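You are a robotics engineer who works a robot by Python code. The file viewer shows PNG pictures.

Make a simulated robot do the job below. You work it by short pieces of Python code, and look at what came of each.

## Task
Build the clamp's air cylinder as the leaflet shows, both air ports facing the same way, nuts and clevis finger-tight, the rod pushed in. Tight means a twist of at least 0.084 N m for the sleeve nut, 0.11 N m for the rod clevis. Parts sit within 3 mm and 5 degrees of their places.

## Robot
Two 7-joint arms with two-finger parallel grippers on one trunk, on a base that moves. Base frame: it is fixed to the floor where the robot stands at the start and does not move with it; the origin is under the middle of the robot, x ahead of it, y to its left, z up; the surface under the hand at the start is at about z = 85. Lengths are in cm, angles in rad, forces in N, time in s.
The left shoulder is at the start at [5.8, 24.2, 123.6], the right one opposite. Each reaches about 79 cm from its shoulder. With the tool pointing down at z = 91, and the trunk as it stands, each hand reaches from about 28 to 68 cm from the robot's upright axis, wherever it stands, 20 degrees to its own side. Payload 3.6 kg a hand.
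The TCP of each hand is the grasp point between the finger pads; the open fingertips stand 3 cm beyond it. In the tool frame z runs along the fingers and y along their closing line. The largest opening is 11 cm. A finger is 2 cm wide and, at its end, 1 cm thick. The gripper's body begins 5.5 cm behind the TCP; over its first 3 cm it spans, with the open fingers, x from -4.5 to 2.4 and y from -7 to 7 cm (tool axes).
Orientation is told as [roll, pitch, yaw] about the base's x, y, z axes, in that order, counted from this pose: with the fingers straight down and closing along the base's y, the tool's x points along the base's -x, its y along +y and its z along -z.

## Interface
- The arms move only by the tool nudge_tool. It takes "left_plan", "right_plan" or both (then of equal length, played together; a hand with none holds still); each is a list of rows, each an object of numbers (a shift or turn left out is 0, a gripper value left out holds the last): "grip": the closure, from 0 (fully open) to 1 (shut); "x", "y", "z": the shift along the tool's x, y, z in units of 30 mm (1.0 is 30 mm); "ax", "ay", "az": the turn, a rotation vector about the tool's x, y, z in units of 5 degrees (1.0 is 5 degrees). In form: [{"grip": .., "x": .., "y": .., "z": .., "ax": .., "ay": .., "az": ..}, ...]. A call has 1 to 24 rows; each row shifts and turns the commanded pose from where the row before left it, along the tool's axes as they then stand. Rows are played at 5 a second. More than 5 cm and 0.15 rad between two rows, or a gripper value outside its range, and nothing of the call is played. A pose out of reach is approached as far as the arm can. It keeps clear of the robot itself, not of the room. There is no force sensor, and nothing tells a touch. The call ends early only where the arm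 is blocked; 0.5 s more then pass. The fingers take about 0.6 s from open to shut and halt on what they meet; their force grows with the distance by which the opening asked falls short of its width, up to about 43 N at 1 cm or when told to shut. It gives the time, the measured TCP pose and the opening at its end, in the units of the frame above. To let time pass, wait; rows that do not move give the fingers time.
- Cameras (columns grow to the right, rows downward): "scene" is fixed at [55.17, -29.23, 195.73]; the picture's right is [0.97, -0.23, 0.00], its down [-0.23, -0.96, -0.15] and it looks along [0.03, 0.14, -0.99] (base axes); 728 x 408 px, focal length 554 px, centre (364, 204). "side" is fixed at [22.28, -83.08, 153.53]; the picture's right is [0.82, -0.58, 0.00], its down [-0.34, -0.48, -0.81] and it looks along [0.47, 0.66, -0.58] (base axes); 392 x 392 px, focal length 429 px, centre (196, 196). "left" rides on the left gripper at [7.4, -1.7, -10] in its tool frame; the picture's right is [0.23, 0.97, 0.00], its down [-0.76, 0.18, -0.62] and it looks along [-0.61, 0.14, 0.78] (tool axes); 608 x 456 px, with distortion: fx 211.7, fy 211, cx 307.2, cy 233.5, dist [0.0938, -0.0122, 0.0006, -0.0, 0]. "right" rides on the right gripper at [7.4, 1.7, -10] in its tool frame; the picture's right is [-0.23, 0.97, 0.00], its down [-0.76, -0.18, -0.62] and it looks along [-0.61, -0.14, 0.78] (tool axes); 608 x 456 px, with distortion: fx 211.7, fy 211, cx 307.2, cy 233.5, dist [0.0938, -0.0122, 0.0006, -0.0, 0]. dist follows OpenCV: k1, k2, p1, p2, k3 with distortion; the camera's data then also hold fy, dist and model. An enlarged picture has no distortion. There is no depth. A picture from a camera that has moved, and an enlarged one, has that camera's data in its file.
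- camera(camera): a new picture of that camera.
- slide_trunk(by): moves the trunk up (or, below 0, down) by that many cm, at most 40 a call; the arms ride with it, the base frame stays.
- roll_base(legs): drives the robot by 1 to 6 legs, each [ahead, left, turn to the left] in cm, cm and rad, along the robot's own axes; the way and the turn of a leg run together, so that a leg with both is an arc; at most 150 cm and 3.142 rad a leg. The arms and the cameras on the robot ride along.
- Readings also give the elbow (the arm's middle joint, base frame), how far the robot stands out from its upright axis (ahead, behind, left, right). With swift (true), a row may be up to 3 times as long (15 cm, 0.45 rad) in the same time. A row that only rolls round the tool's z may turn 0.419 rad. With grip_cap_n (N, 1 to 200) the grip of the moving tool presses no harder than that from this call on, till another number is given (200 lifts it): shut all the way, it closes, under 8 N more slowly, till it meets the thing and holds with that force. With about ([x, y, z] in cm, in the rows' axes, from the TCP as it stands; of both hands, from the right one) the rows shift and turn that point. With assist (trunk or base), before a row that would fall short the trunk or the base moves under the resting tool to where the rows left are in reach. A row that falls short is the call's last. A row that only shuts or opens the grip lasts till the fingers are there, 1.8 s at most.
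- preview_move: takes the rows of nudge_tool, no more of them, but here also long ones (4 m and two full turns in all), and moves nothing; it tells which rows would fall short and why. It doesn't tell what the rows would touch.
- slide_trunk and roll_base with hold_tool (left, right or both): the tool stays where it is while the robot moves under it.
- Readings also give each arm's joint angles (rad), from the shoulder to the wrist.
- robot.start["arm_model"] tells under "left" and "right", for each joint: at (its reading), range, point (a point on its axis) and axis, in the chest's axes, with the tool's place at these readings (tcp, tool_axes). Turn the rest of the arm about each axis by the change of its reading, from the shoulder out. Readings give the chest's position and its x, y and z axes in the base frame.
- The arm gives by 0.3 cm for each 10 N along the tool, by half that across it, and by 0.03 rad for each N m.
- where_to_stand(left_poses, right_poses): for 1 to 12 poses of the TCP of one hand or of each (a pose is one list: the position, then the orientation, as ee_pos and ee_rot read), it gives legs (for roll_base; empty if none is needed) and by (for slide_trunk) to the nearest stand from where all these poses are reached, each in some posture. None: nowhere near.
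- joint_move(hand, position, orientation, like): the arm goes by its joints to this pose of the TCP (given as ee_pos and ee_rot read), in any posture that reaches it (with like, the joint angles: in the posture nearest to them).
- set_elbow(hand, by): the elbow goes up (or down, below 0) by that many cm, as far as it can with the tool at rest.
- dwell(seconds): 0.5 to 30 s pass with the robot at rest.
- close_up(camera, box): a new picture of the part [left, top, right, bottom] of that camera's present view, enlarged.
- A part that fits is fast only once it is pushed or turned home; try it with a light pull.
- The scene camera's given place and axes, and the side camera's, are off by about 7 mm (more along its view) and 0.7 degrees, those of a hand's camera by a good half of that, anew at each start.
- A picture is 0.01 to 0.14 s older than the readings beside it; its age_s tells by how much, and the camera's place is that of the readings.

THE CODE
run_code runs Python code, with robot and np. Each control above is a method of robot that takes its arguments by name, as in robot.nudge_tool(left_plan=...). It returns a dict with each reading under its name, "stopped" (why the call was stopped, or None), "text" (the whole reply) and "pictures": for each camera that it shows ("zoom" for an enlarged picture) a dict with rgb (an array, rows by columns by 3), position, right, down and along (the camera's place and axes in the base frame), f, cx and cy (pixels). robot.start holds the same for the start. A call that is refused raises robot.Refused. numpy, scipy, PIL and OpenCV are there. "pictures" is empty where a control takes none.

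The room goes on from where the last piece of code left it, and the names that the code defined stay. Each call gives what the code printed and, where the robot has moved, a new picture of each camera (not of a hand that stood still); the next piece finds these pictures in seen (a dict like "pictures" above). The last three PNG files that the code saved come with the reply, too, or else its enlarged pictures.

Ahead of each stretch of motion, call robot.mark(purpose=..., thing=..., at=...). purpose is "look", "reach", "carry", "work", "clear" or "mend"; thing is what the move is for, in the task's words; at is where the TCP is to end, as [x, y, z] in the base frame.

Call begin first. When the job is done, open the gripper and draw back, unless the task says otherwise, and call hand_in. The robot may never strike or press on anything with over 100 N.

Request:
begin()

```text
The code runs in /workdir/runs/start0.
t: 0.0
left_ee_pos: [46.92, 7.04, 127.6]
left_ee_rot: [0.001, -0.001, 0.002]
left_gripper_width: 11.01
left_joint angles: [2.243, 0.304, -1.656, 1.368, 2.861, -2.196, 1.866]
left_elbow: [31.99, 30.96, 139.74]
right_ee_pos: [32.47, -25.31, 125.39]
right_ee_rot: [-0.001, -0.001, -0.001]
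right_gripper_width: 11.0
right_joint angles: [2.173, 1.035, -1.375, 2.145, -1.969, 2.494, -2.876]
right_elbow: [21.57, -49.73, 132.92]
trunk travel left (down, up): [-35.1, 41.2]
robot x, y, heading: [0.14, -0.13, 0.0]
stands out: [52.5, 27.0, 37.4, 56.2]
chest position: [3.81, -0.03, 123.64]
chest axes: [[0.9944, 0.0, -0.1058], [0.0, 1.0, 0.0001], [0.1058, -0.0001, 0.9944]]
at 0 s; pictures: scene, right, left, side
```

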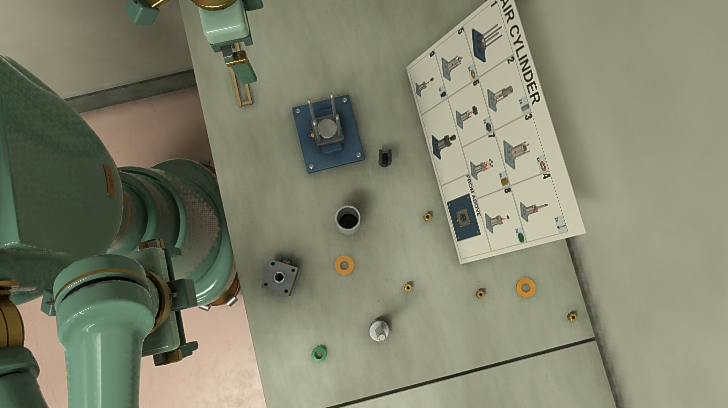

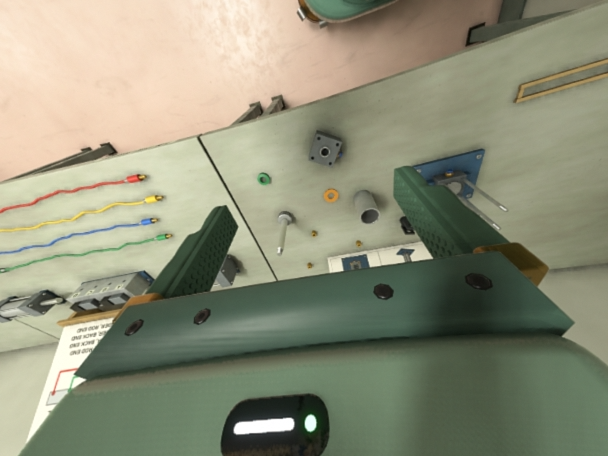

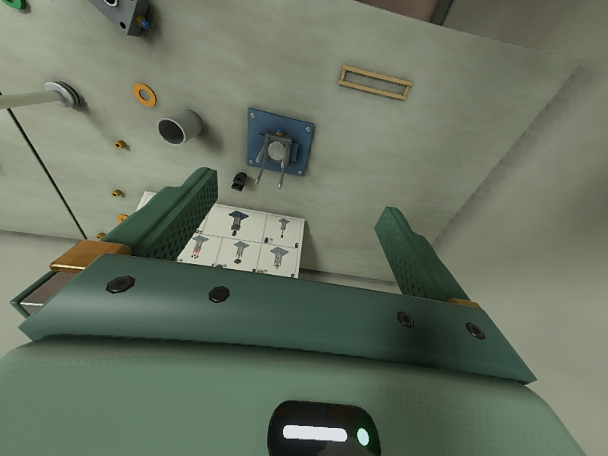

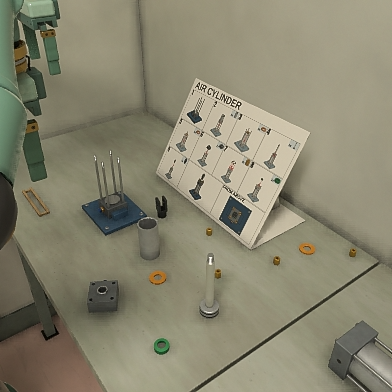

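```python
from PIL import Image
import os
print(robot.start.keys())
print(robot.start['arm_model'])
def zoom(cam, box, name=None):
    r = robot.close_up(camera=cam, box=box)
    p = r['pictures']['zoom']
    if name: Image.fromarray(p['rgb']).save(name)
    return p
p=zoom('side',[150,70,320,255],'a.png'); print(p['rgb'].shape, {k:v for k,v in p.items() if k!='rgb'})
p=zoom('scene',[400,0,590,140],'b.png'); print(p['rgb'].shape)
p=zoom('scene',[400,130,590,270],'c.png'); print(p['rgb'].shape)
```

```text
dict_keys(['stopped', 'text', 't', 'left_ee_pos', 'left_ee_rot', 'left_gripper_width', 'left_joint angles', 'left_elbow', 'right_ee_pos', 'right_ee_rot', 'right_gripper_width', 'right_joint angles', 'right_elbow', 'trunk travel left (down, up)', 'robot x, y, heading', 'stands out', 'chest position', 'chest axes', 'pictures', 'arm_model'])
{'left': {'at': [2.24275, 0.30299, -1.65649, 1.36764, 2.8599, -2.1958, 1.86611], 'range': [[-1.15192, 2.96706], [-0.40143, 2.56563], [-2.56563, 2.56563], [0.03491, 2.51327], [-2.86234, 2.86234], [-2.86234, 2.86234], [-3.00197, 3.00197]], 'point': [[1.94, 17.38, 0.02], [1.94, 24.18, 0.02], [8.93, 26.98, 5.58], [26.07, 30.72, 18.91], [32.0, 24.1, 22.71], [40.43, 7.04, 27.33], [41.02, 7.04, 21.86]], 'axis': [[0.0, -1.0, 0.0001], [-0.6229, 0.0001, 0.7823], [-0.7467, -0.2984, -0.5945], [0.6006, 0.0816, -0.7954], [-0.4306, 0.8712, -0.2358], [-0.8771, 0.2514, 0.4093], [-0.1062, 0.0002, 0.9943]], 'slides': [False, False, False, False, False, False, False], 'tcp': [42.45, 7.04, 8.44], 'tool_axes': [[-0.9943, -0.0009, -0.1062], [-0.0009, 1.0, -0.0003], [0.1062, -0.0002, -0.9943]]}, 'right': {'at': [2.17276, 1.03446, -1.37532, 2.14588, -1.96838, 2.49425, -2.87648], 'range': [[-1.15192, 2.96706], [-0.40143, 2.56563], [-2.56563, 2.56563], [0.03491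, 2.51327], [-2.86234, 2.86234], [-2.86234, 2.86234], [-3.00197, 3.00197]], 'point': [[1.94, -17.35, 0.02], [1.94, -24.16, 0.02], [5.88, -32.2, 2.74], [16.78, -49.51, 10.92], [21.15, -42.64, 16.12], [26.27, -25.24, 23.52], [26.85, -25.24, 18.05]], 'axis': [[0.0, -1.0, 0.0001], [0.5667, -0.0001, -0.8239], [0.421, -0.8595, 0.2897], [-0.6935, -0.0992, 0.7136], [0.2617, 0.8882, 0.3777], [-0.1725, 0.8357, -0.5214], [0.1058, 0.0, -0.9944]], 'slides': [False, False, False, False, False, False, False], 'tcp': [28.28, -25.24, 4.63], 'tool_axes': [[-0.9944, 0.0001, -0.1058], [0.0001, 1.0, 0.0], [0.1058, 0.0, -0.9944]]}}
(392, 392, 3) {'position': array([ 22.28, -83.08, 153.53]), 'right': array([ 0.8164, -0.5774,  0.    ]), 'down': array([-0.3369, -0.4764, -0.8121]), 'along': array([ 0.4689,  0.6631, -0.5835]), 'f': 909.3, 'cx': 113.4, 'cy': 267.0, 'age_s': 0.022}
(408, 728, 3)
(408, 728, 3)
at 0 s; pictures: a.png, b.png, c.png
```

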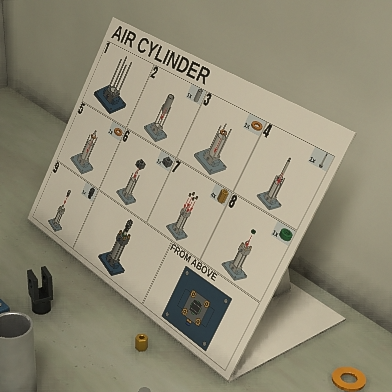

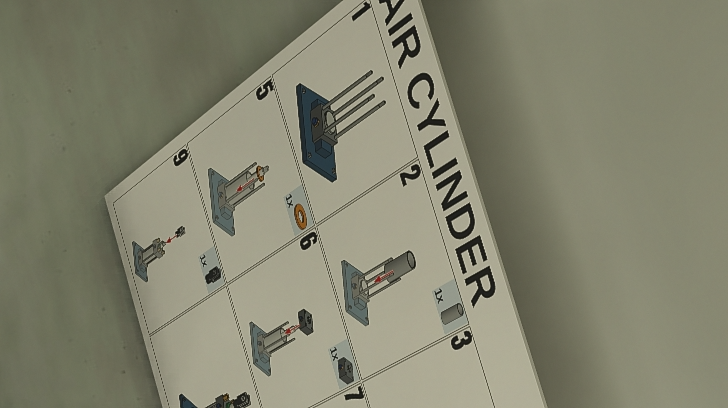

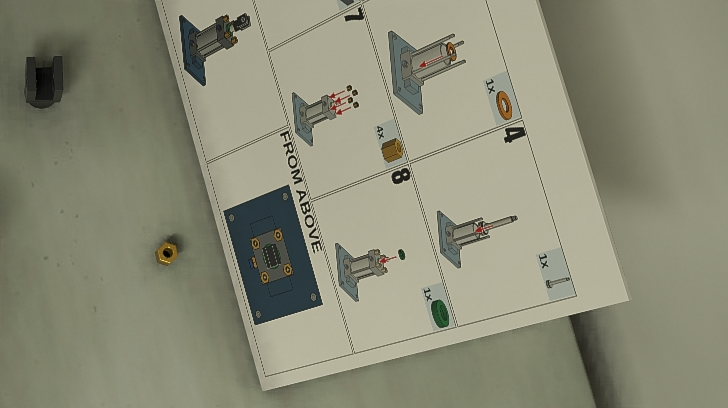

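```python
def panel(c, cam='scene', w=122):
    h=w*408/728
    p=zoom(cam,[c[0]-w/2,c[1]-h/2,c[0]+w/2,c[1]+h/2])
    return Image.fromarray(p['rgb'])
cs={1:(485,42),2:(502,97),3:(520,150),4:(538,208),5:(455,66),6:(470,117),7:(483,168),8:(498,222),9:(426,86),10:(443,146),11:(464,217)}
ims={}
for k,c in cs.items():
    im=panel(c).crop((130,0,598,408)).rotate(108,expand=False,resample=Image.BICUBIC)
    ims[k]=im
def sheet(keys,name,cols=2):
    W,H=ims[keys[0]].size
    rows=(len(keys)+cols-1)//cols
    s=Image.new('RGB',(W*cols,H*rows))
    for i,k in enumerate(keys): s.paste(ims[k],((i%cols)*W,(i//cols)*H))
    s=s.resize((int(s.width*1.4),int(s.height*1.4)),Image.LANCZOS)
    s.save(name)
sheet([1,2,3,4],'a.png');sheet([5,6,7,8],'b.png');sheet([9,10,11],'c.png')
```

```text
at 0 s; pictures: a.png, b.png, c.png
```

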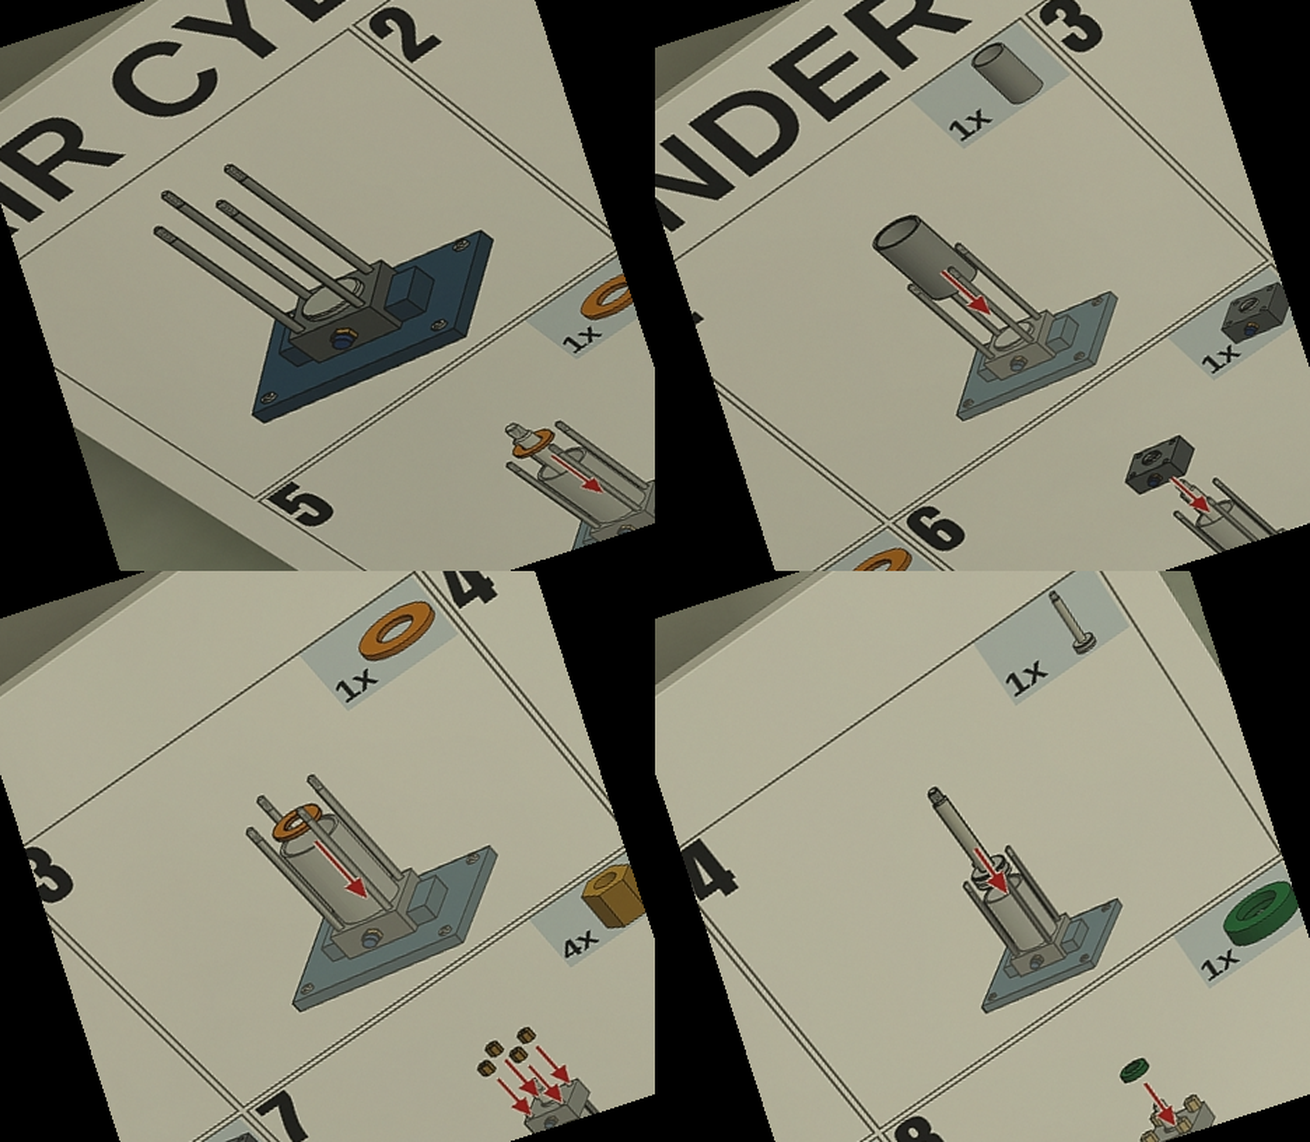

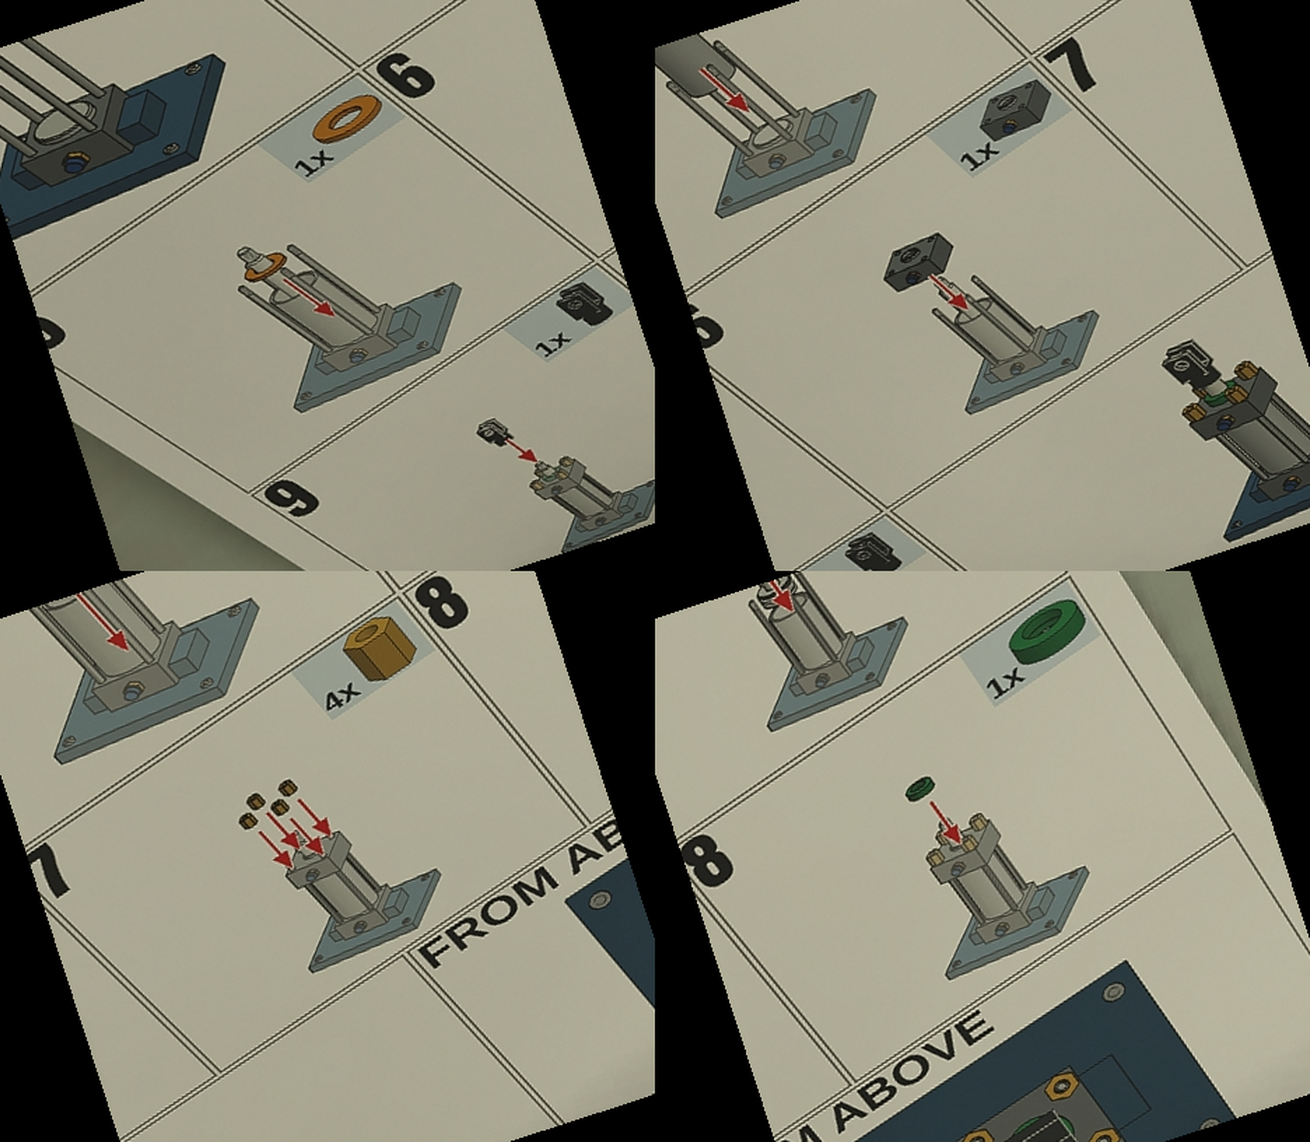

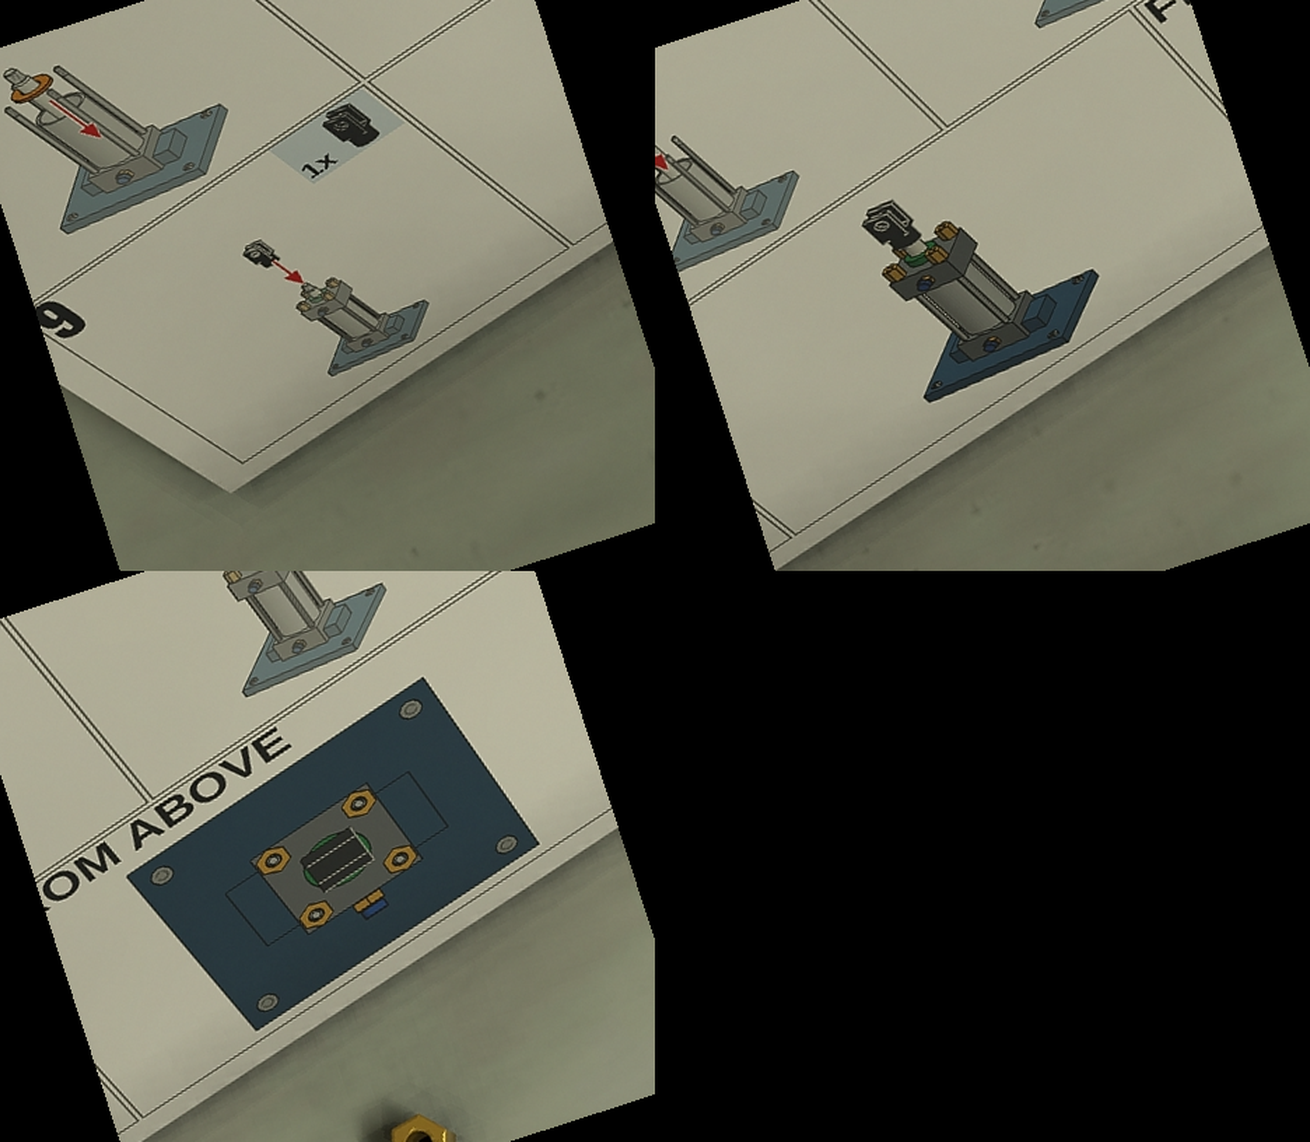

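```python
def zc(cam,c,w):
    H={'scene':408/728,'side':1,'left':456/608,'right':456/608}[cam]
    h=w*H
    return zoom(cam,[c[0]-w/2,c[1]-h/2,c[0]+w/2,c[1]+h/2])
def tile(ps,name,cols=2,sc=1.0):
    ims=[Image.fromarray(p['rgb']) if isinstance(p,dict) else p for p in ps]
    W=max(i.width for i in ims);H=max(i.height for i in ims)
    rows=(len(ims)+cols-1)//cols
    s=Image.new('RGB',(W*cols,H*rows))
    for i,k in enumerate(ims): s.paste(k,((i%cols)*W,(i//cols)*H))
    if sc!=1: s=s.resize((int(s.width*sc),int(s.height*sc)),Image.LANCZOS)
    s.save(name)
Z={}
Z['sc_base']=zc('scene',(335,135),160)
Z['sc_tube']=zc('scene',(347,240),160)
Z['sc_cap']=zc('scene',(282,277),121.3)
Z['sc_pist']=zc('scene',(350,338),121.3)
tile([Z[k] for k in ['sc_base','sc_tube','sc_cap','sc_pist']],'a.png')
Z['sd_base']=zc('side',(113,193),100)
Z['sd_tube']=zc('side',(155,225),80)
Z['sd_cap']=zc('side',(103,295),65.3)
Z['sd_pist']=zc('side',(210,286),80)
Z['sd_green']=zc('side',(162,345),65.3)
Z['sd_ring']=zc('side',(158,277),65.3)
tile([Z[k] for k in ['sd_base','sd_tube','sd_cap','sd_pist','sd_green','sd_ring']],'b.png',3,1.3)
```

```text
at 0 s; pictures: a.png, b.png
```

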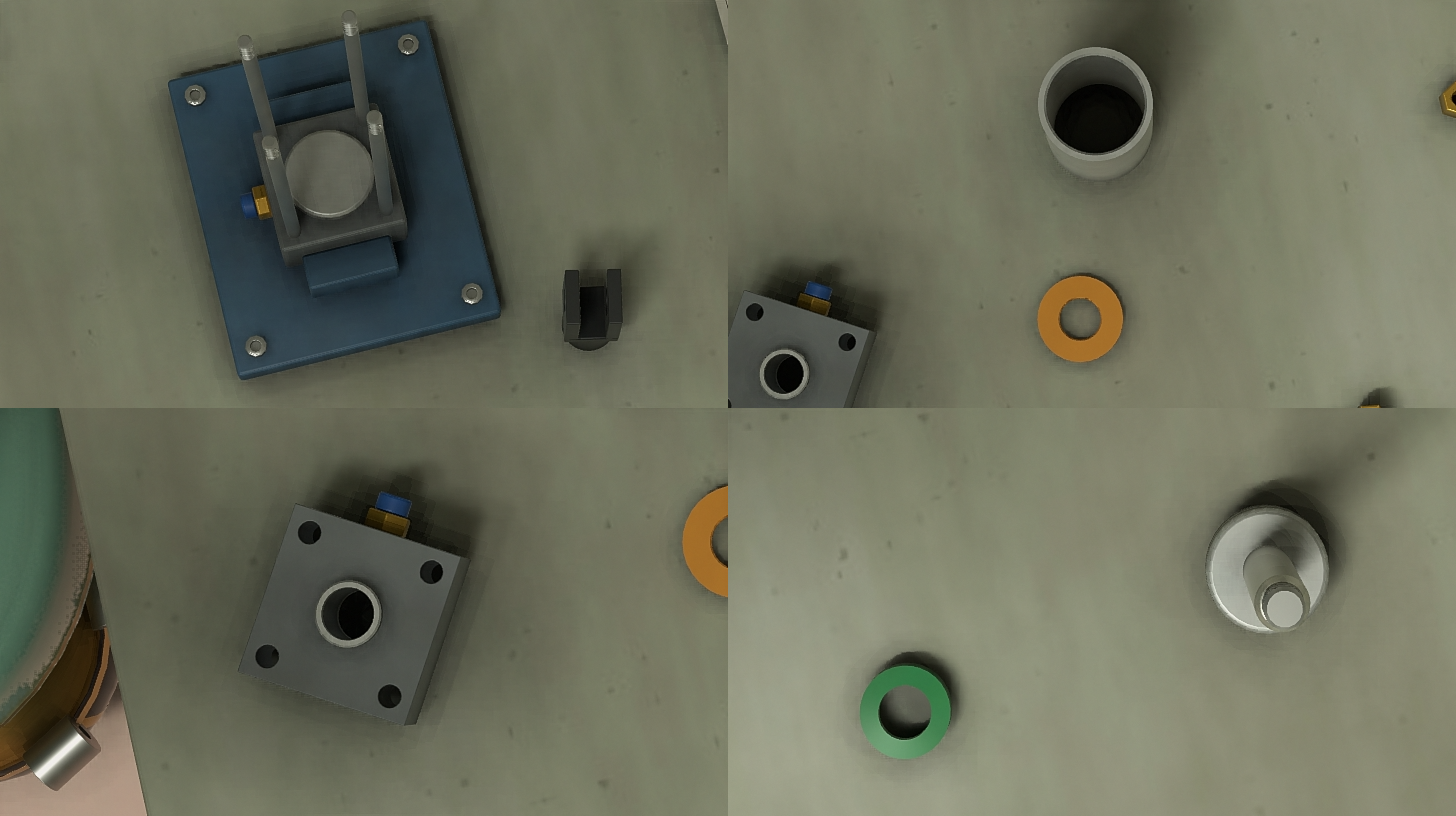

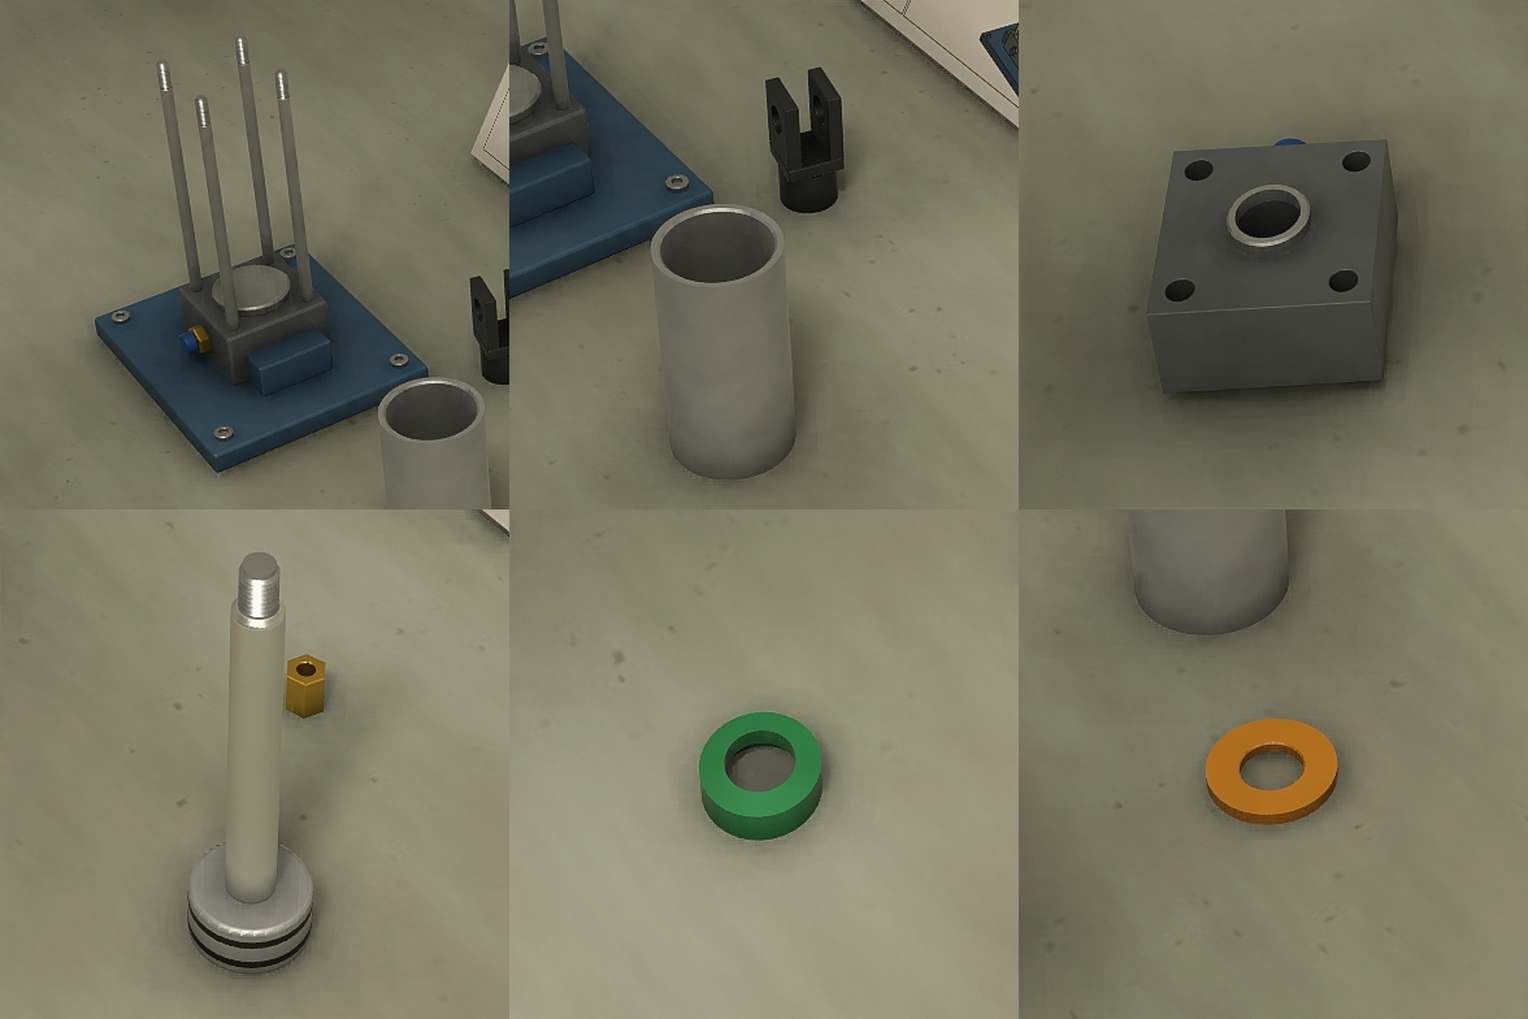

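```python
import cv2
from scipy.spatial.transform import Rotation as Rot
from scipy.optimize import least_squares
np.set_printoptions(precision=3,suppress=True,linewidth=160)
for c,p in robot.start['pictures'].items(): print(c,{k:v for k,v in p.items() if k!='rgb'})
Z['sc_n1']=zc('scene',(420,250),160)
Z['sc_n2']=zc('scene',(527,300),140)
Z['sd_n1']=zc('side',(209,232),65.3)
Z['sd_n2']=zc('side',(292,255),65.3)
Z['sd_n3']=zc('side',(352,252),65.3)
Z['sd_clev']=zc('side',(162,208),65.3)
tile([Z[k] for k in ['sc_n1','sc_n2']],'a.png')
tile([Z[k] for k in ['sd_n1','sd_n2','sd_n3','sd_clev']],'b.png',2,1.3)
Z['l_base']=zc('left',(275,150),120)
Z['l_tube']=zc('left',(160,115),120)
Z['r_a']=zc('right',(325,175),130)
Z['r_b']=zc('right',(450,190),130)
tile([Z[k] for k in ['l_base','l_tube','r_a','r_b']],'c.png',2,1.0)
print({k:v for k,v in Z['l_tube'].items() if k!='rgb'})
```

```text
scene {'position': array([ 55.17, -29.23, 195.73]), 'right': array([ 0.974, -0.228,  0.   ]), 'down': array([-0.225, -0.963, -0.146]), 'along': array([ 0.033,  0.142, -0.989]), 'f': 554.5, 'cx': 364.0, 'cy': 204.0, 'age_s': 0.018}
right {'position': array([ 25.08, -23.51, 135.41]), 'right': array([0.227, 0.974, 0.001]), 'down': array([ 0.762, -0.178,  0.623]), 'along': array([ 0.607, -0.141, -0.782]), 'f': 211.7, 'cx': 307.2, 'cy': 233.5, 'fy': 211.0, 'dist': array([ 0.094, -0.012,  0.001, -0.   ,  0.   ]), 'model': 'radial', 'age_s': 0.016}
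left {'position': array([ 39.64,   5.25, 137.58]), 'right': array([-0.227,  0.974,  0.   ]), 'down': array([0.761, 0.177, 0.624]), 'along': array([ 0.608,  0.142, -0.781]), 'f': 211.7, 'cx': 307.2, 'cy': 233.5, 'fy': 211.0, 'dist': array([ 0.094, -0.012,  0.001, -0.   ,  0.   ]), 'model': 'radial', 'age_s': 0.032}
side {'position': array([ 22.28, -83.08, 153.53]), 'right': array([ 0.816, -0.577,  0.   ]), 'down': array([-0.337, -0.476, -0.812]), 'along': array([ 0.469,  0.663, -0.584]), 'f': 429.1, 'cx': 196.0, 'cy': 196.0, 'age_s': 0.022}
{'position': array([ 39.64,   5.25, 137.58]), 'right': array([-0.227,  0.974,  0.   ]), 'down': array([0.761, 0.177, 0.624]), 'along': array([ 0.608,  0.142, -0.781]), 'f': 1111.9, 'cx': 1025.7, 'cy': 814.6, 'age_s': 0.032}
at 0 s; pictures: a.png, b.png, c.png
```

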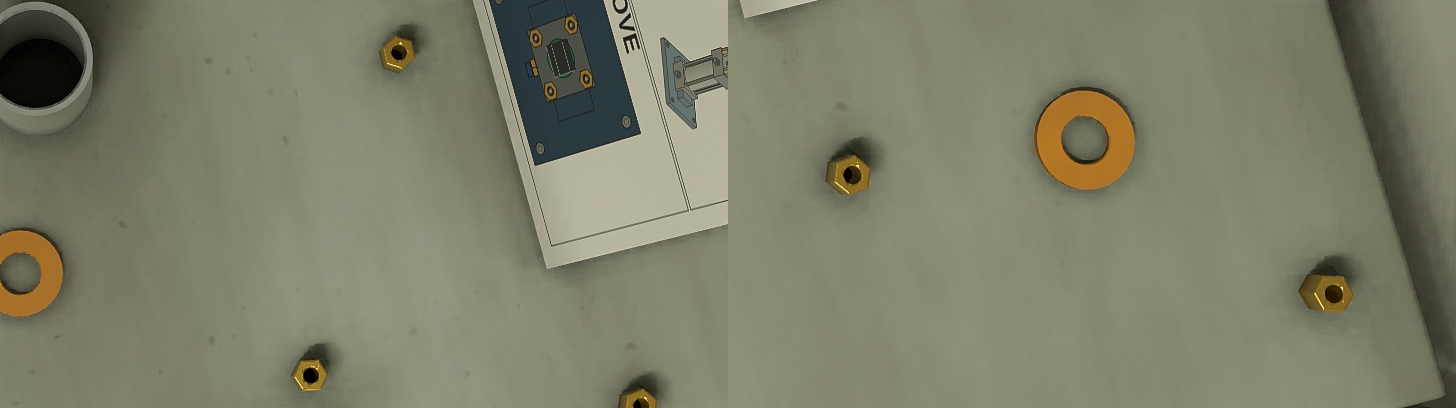

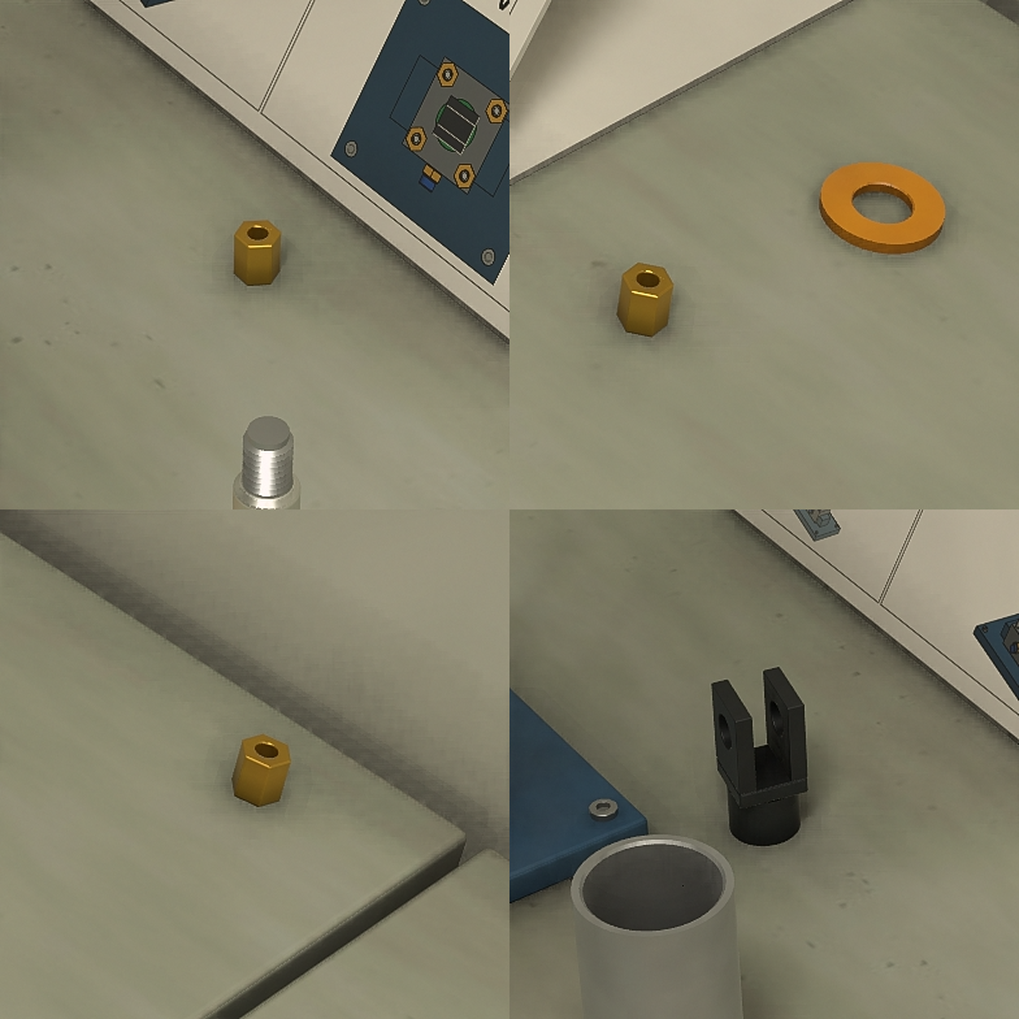

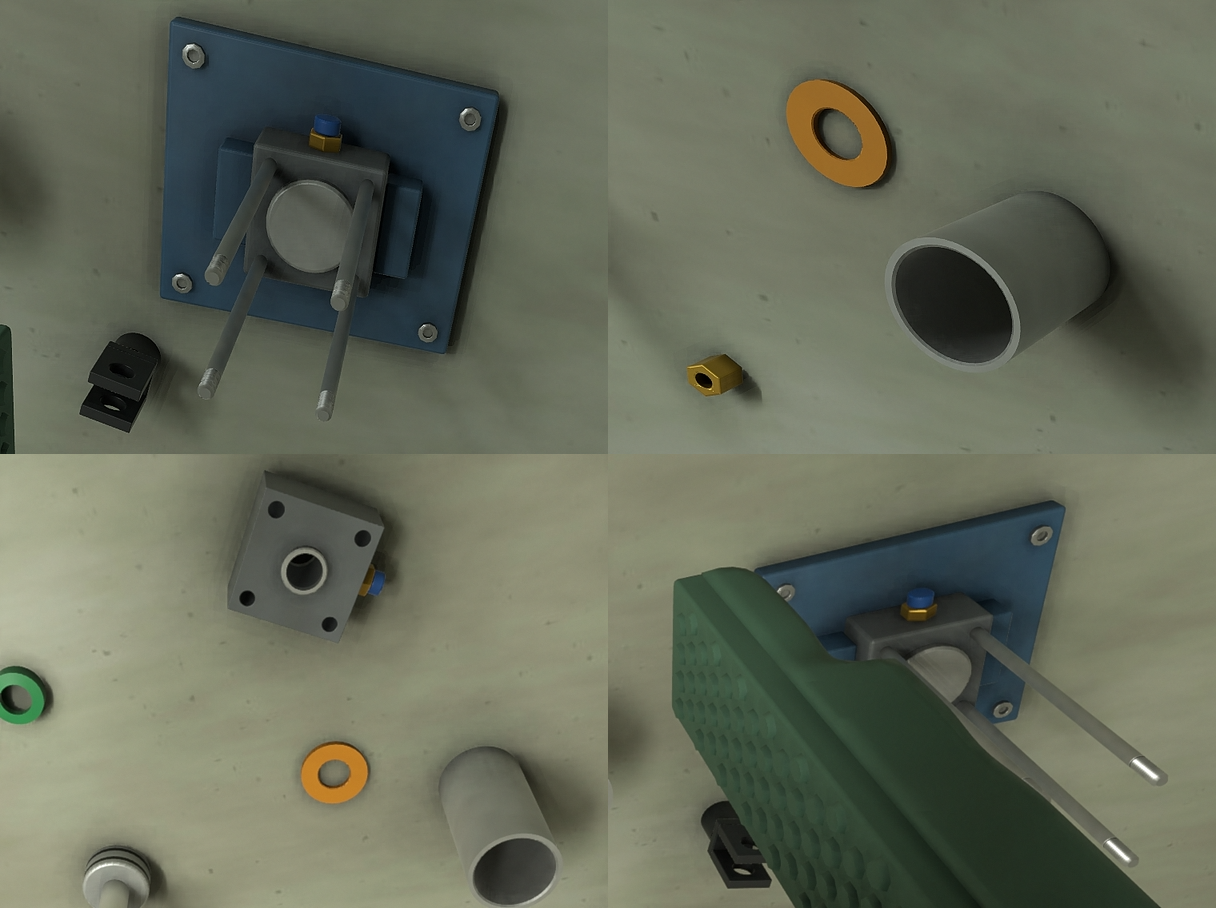

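```python
OFF={c:np.zeros(6) for c in ['scene','side','left','right']}
def zoom(cam, box, name=None):
    r = robot.close_up(camera=cam, box=[float(b) for b in box])
    p = dict(r['pictures']['zoom']); p['cam']=cam
    if name: Image.fromarray(p['rgb']).save(name)
    return p
for k in Z: Z[k]=dict(Z[k]); Z[k]['cam']={'sc':'scene','sd':'side','l':'left','r':'right'}[k.split('_')[0]]
def pose(p,off=None):
    o=(OFF if off is None else off)[p['cam']]
    R=np.array([p['right'],p['down'],p['along']],float).T
    U,_,Vt=np.linalg.svd(R); R=U@Vt
    return np.array(p['position'],float)+R@o[:3], R@Rot.from_rotvec(o[3:]).as_matrix()
def proj(p,X,off=None):
    C,R=pose(p,off); q=(np.asarray(X,float)-C)@R
    x=q[...,0]/q[...,2]; y=q[...,1]/q[...,2]
    if 'dist' in p:
        k1,k2,p1,p2,k3=p['dist']; r2=x*x+y*y; d=1+k1*r2+k2*r2*r2+k3*r2**3
        x,y=x*d+2*p1*x*y+p2*(r2+2*x*x), y*d+p1*(r2+2*y*y)+2*p2*x*y
    return np.stack([p['f']*x+p['cx'],p.get('fy',p['f'])*y+p['cy']],-1)
def ray(p,uv,off=None):
    C,R=pose(p,off); uv=np.asarray(uv,float)
    if 'dist' in p:
        K=np.array([[p['f'],0,p['cx']],[0,p['fy'],p['cy']],[0,0,1.]])
        xy=cv2.undistortPoints(uv.reshape(-1,1,2),K,np.array(p['dist'],float)).reshape(uv.shape)
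    else: xy=(uv-[p['cx'],p['cy']])/p['f']
    d=np.concatenate([xy,np.ones(xy.shape[:-1]+(1,))],-1)@R.T
    return C,d/np.linalg.norm(d,axis=-1,keepdims=True)
def onz(p,uv,z,off=None):
    C,d=ray(p,uv,off); return C+d*((z-C[2])/d[...,2:3])
def tri(obs,off=None):
    A=np.zeros((3,3));b=np.zeros(3);L=[]
    for p,uv in obs:
        C,d=ray(p,uv,off);M=np.eye(3)-np.outer(d,d);A+=M;b+=M@C;L.append((C,M))
    X=np.linalg.solve(A,b)
    return X,np.array([np.linalg.norm(M@(X-C)) for C,M in L])
s=1/1.3
def sd(x,y,col,row): return (x*s-392*col,y*s-392*row)
O={
'scrA':[('sc_base',(195,95)),('sd_base',sd(121,316,0,0)),('l_base',(470,119)),('r_b',(1041-608,535-454))],
'scrB':[('sc_base',(408,44)),('sd_base',sd(289,252,0,0)),('l_base',(428,332)),('r_b',(1003-608,709-454))],
'scrC':[('sc_base',(472,293)),('sd_base',sd(399,359,0,0)),('l_base',(182,283))],
'scrD':[('sc_base',(256,346)),('sd_base',sd(224,432,0,0)),('l_base',(193,55)),('r_b',(786-608,592-454))],
'rodA':[('sc_base',(245,40)),('sd_base',sd(163,63,0,0)),('l_base',(339,303)),('r_b',(1162-608,779-454))],
'rodB':[('sc_base',(349,15)),('sd_base',sd(240,40,0,0)),('l_base',(324,414)),('r_b',(1132-608,860-454))],
'rodC':[('sc_base',(374,116)),('sd_base',sd(281,72,0,0)),('l_base',(204,393))],
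'rodD':[('sc_base',(270,142)),('sd_base',sd(201,99,0,0)),('l_base',(213,278))],
'spig':[('sc_base',(328.5,172)),('sd_base',sd(251,286,0,0)),('l_base',(311,227))],
'tube':[('sc_tube',(1095.5-728,104)),('sd_tube',sd(717,244,1,0)),('l_tube',(953-608,305)),('r_a',(515,870-454))],
'ring1':[('sc_tube',(1080.5-728,318)),('sd_ring',sd(1271,766,2,1)),('l_tube',(837-608,133)),('r_a',(335,773-454))],
'boss':[('sc_cap',(348,613-408)),('sd_cap',sd(1268,212,2,0)),('r_a',(304,570-454))],
'h1':[('sc_cap',(310,532-408)),('sd_cap',sd(1198,170,2,0)),('r_a',(362,538-454))],
'h2':[('sc_cap',(431,572-408)),('sd_cap',sd(1356,161,2,0)),('r_a',(329,624-454))],
'h3':[('sc_cap',(389,696-408)),('sd_cap',sd(1343,281,2,0)),('r_a',(247,598-454))],
'h4':[('sc_cap',(267,656-408)),('sd_cap',sd(1180,290,2,0)),('r_a',(276,509-454))],
'green':[('sc_pist',(905-728,712-408)),('sd_green',sd(760,763,1,1)),('r_a',(17,697-454))],
'prod':[('sc_pist',(1285-728,608-408)),('sd_pist',sd(259,566,0,1))],
'n1':[('sc_n1',(398,53)),('sd_n1',sd(258,233,0,0)),('l_tube',(704-608,380))],
'n2':[('sc_n1',(311,376)),('sd_pist',sd(306,669,0,1))],
'n3':[('sc_n2',(852-728,175)),('sd_n2',sd(647,279,1,0))],
'n4':[('sc_n2',(1334-728,294)),('sd_n3',sd(266,750,0,1))],
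'ring2':[('sc_n2',(1085-728,139)),('sd_n2',sd(883,204,1,0))],
}
O['green'][0]=('sc_pist',(905-728,712-408))
for k,v in O.items():
    X,e=tri([(Z[a],uv) for a,uv in v]); print(k,X,e)
```

```text
scrA [50.67   8.384 85.899] [0.654 0.941 0.427 0.993]
scrB [60.516  8.578 85.897] [0.611 0.937 0.45  1.031]
scrC [60.782 -3.641 85.734] [0.726 0.44  0.461]
scrD [50.868 -3.522 86.   ] [0.643 0.848 0.464 0.971]
rodA [ 53.665   4.536 101.951] [0.553 0.976 0.404 0.935]
rodB [ 57.777   4.645 101.85 ] [0.529 0.963 0.448 0.929]
rodC [ 57.951   0.193 101.675] [0.75  0.511 0.44 ]
rodD [ 53.827   0.131 101.619] [0.743 0.492 0.392]
spig [55.779  2.25  88.872] [0.77  0.492 0.39 ]
tube [ 55.636 -16.398  93.642] [0.584 0.693 0.466 0.838]
ring1 [ 52.969 -24.316  85.036] [0.667 0.634 0.5   0.866]
boss [ 40.392 -23.742  88.205] [0.746 0.681 0.574]
h1 [ 39.677 -20.914  87.784] [0.749 0.677 0.594]
h2 [ 43.22  -23.051  87.814] [0.758 0.66  0.626]
h3 [ 41.105 -26.604  87.829] [0.775 0.645 0.602]
h4 [ 37.564 -24.478  87.819] [0.781 0.689 0.572]
green [ 44.377 -39.821  85.238] [0.79  0.58  0.623]
prod [ 56.511 -38.53  100.217] [0.395 0.395]
n1 [ 65.789 -24.032  93.209] [5.765 1.893 5.3  ]
n2 [ 63.841 -31.847  86.247] [0.41 0.41]
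n3 [ 77.224 -36.266  86.124] [0.304 0.304]
n4 [ 93.511 -44.527  86.07 ] [0.168 0.168]
ring2 [ 86.47  -37.054  84.699] [0.274 0.274]
at 0 s; pictures: none, as the robot has not moved
```

```python
O['n1']=O['n1'][:2]
O['n2'].append(('l_tube',(704-608,380)))
SIG={'scene':(0.5,0.5,0.9,0.009),'side':(0.5,0.5,0.9,0.009),'left':(0.25,0.25,0.4,0.005),'right':(0.25,0.25,0.4,0.005)}
cams=['scene','side','left','right']
def BA(O,extra=None,sig=1.0,verbose=True):
    keys=list(O)
    X0=np.array([tri([(Z[a],uv) for a,uv in O[k]])[0] for k in keys])
    x0=np.concatenate([np.concatenate([OFF[c] for c in cams]),X0.ravel()])
    def res(x):
        off={c:x[6*i:6*i+6] for i,c in enumerate(cams)}
        X=dict(zip(keys,x[24:].reshape(-1,3)))
        r=[]
        for k in keys:
            for a,uv in O[k]: r.append((proj(Z[a],X[k],off)-uv)/sig)
        for c in cams:
            s=SIG[c]; r.append(off[c]/np.array([s[0],s[1],s[2],s[3],s[3],s[3]]))
        if extra: r.append(extra(X,off))
        return np.concatenate(r)
    S=least_squares(res,x0,loss='soft_l1',f_scale=2.0,x_scale='jac')
    off={c:S.x[6*i:6*i+6] for i,c in enumerate(cams)}
    X=dict(zip(keys,S.x[24:].reshape(-1,3)))
    if verbose:
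        for c in cams: print(c,off[c][:3],np.degrees(off[c][3:]))
        for k in keys: print(k,X[k],np.array([np.linalg.norm(proj(Z[a],X[k],off)-uv) for a,uv in O[k]]).round(1))
    return off,X
def extra(X,off):
    r=[]
    for g in (['scrA','scrB','scrC','scrD'],['rodA','rodB','rodC','rodD'],['h1','h2','h3','h4'],['n1','n2','n3','n4'],['ring1','ring2']):
        z=np.array([X[k][2] for k in g]); r+=list((z-z.mean())/0.02)
    c1=np.mean([X[k] for k in ['rodA','rodB','rodC','rodD']],0); c2=np.mean([X[k] for k in ['scrA','scrB','scrC','scrD']],0)
    r+=list((c1-c2)[:2]/0.03)+list((c1-X['spig'])[:2]/0.03)
    return np.array(r)
off,X=BA(O,extra)
OFF.update(off)
```

```text
scene [-0.112  0.061  0.6  ] [ 0.276  0.385 -0.319]
side [-0.227  0.047 -0.439] [ 0.727 -0.21  -0.131]
left [ 0.179 -0.053  0.023] [-0.034 -0.025  0.019]
right [-0.12   0.221  0.168] [-0.331 -0.396 -0.098]
scrA [50.745  8.217 86.88 ] [0.6 0.2 0.6 0.5]
scrB [60.483  8.434 86.882] [0.2 0.5 0.3 0.4]
scrC [60.737 -3.308 86.881] [0.2 0.3 0.2]
scrD [50.972 -3.519 86.879] [0.6 0.3 0.2 0.8]
rodA [ 53.655   4.475 102.676] [0.1 0.6 0.6 1. ]
rodB [ 57.717   4.561 102.662] [0.7 1.4 0.4 0.3]
rodC [ 57.826   0.434 102.678] [0.7 0.3 0.7]
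rodD [ 53.747   0.357 102.668] [0.8 0.4 0.7]
spig [55.729  2.455 90.104] [0.5 0.2 0.6]
tube [ 55.711 -16.255  94.348] [0.9 1.3 0.5 1.3]
ring1 [ 53.112 -24.11   85.78 ] [0.5 0.3 0.5 0.3]
boss [ 40.679 -23.75   89.306] [0.3 0.5 1.1]
h1 [ 39.96  -20.969  88.905] [0.5 0.8 0.7]
h2 [ 43.464 -23.056  88.908] [0.3 0.2 0.8]
h3 [ 41.381 -26.567  88.904] [0.4 0.5 0.8]
h4 [ 37.882 -24.486  88.904] [0.4 0.3 0.3]
green [ 44.683 -39.611  86.274] [0.4 0.6 1.1]
prod [ 56.899 -37.856 100.74 ] [0. 0.]
n1 [ 71.146 -18.591  87.027] [0.5 0.6]
n2 [ 64.225 -31.14   87.023] [0.7 0.2 0.6]
n3 [ 77.541 -35.511  87.025] [0.1 0.1]
n4 [ 93.792 -43.674  87.025] [0.3 0.4]
ring2 [ 86.7   -36.276  85.773] [0.6 0.7]
at 0 s; pictures: none, as the robot has not moved
```

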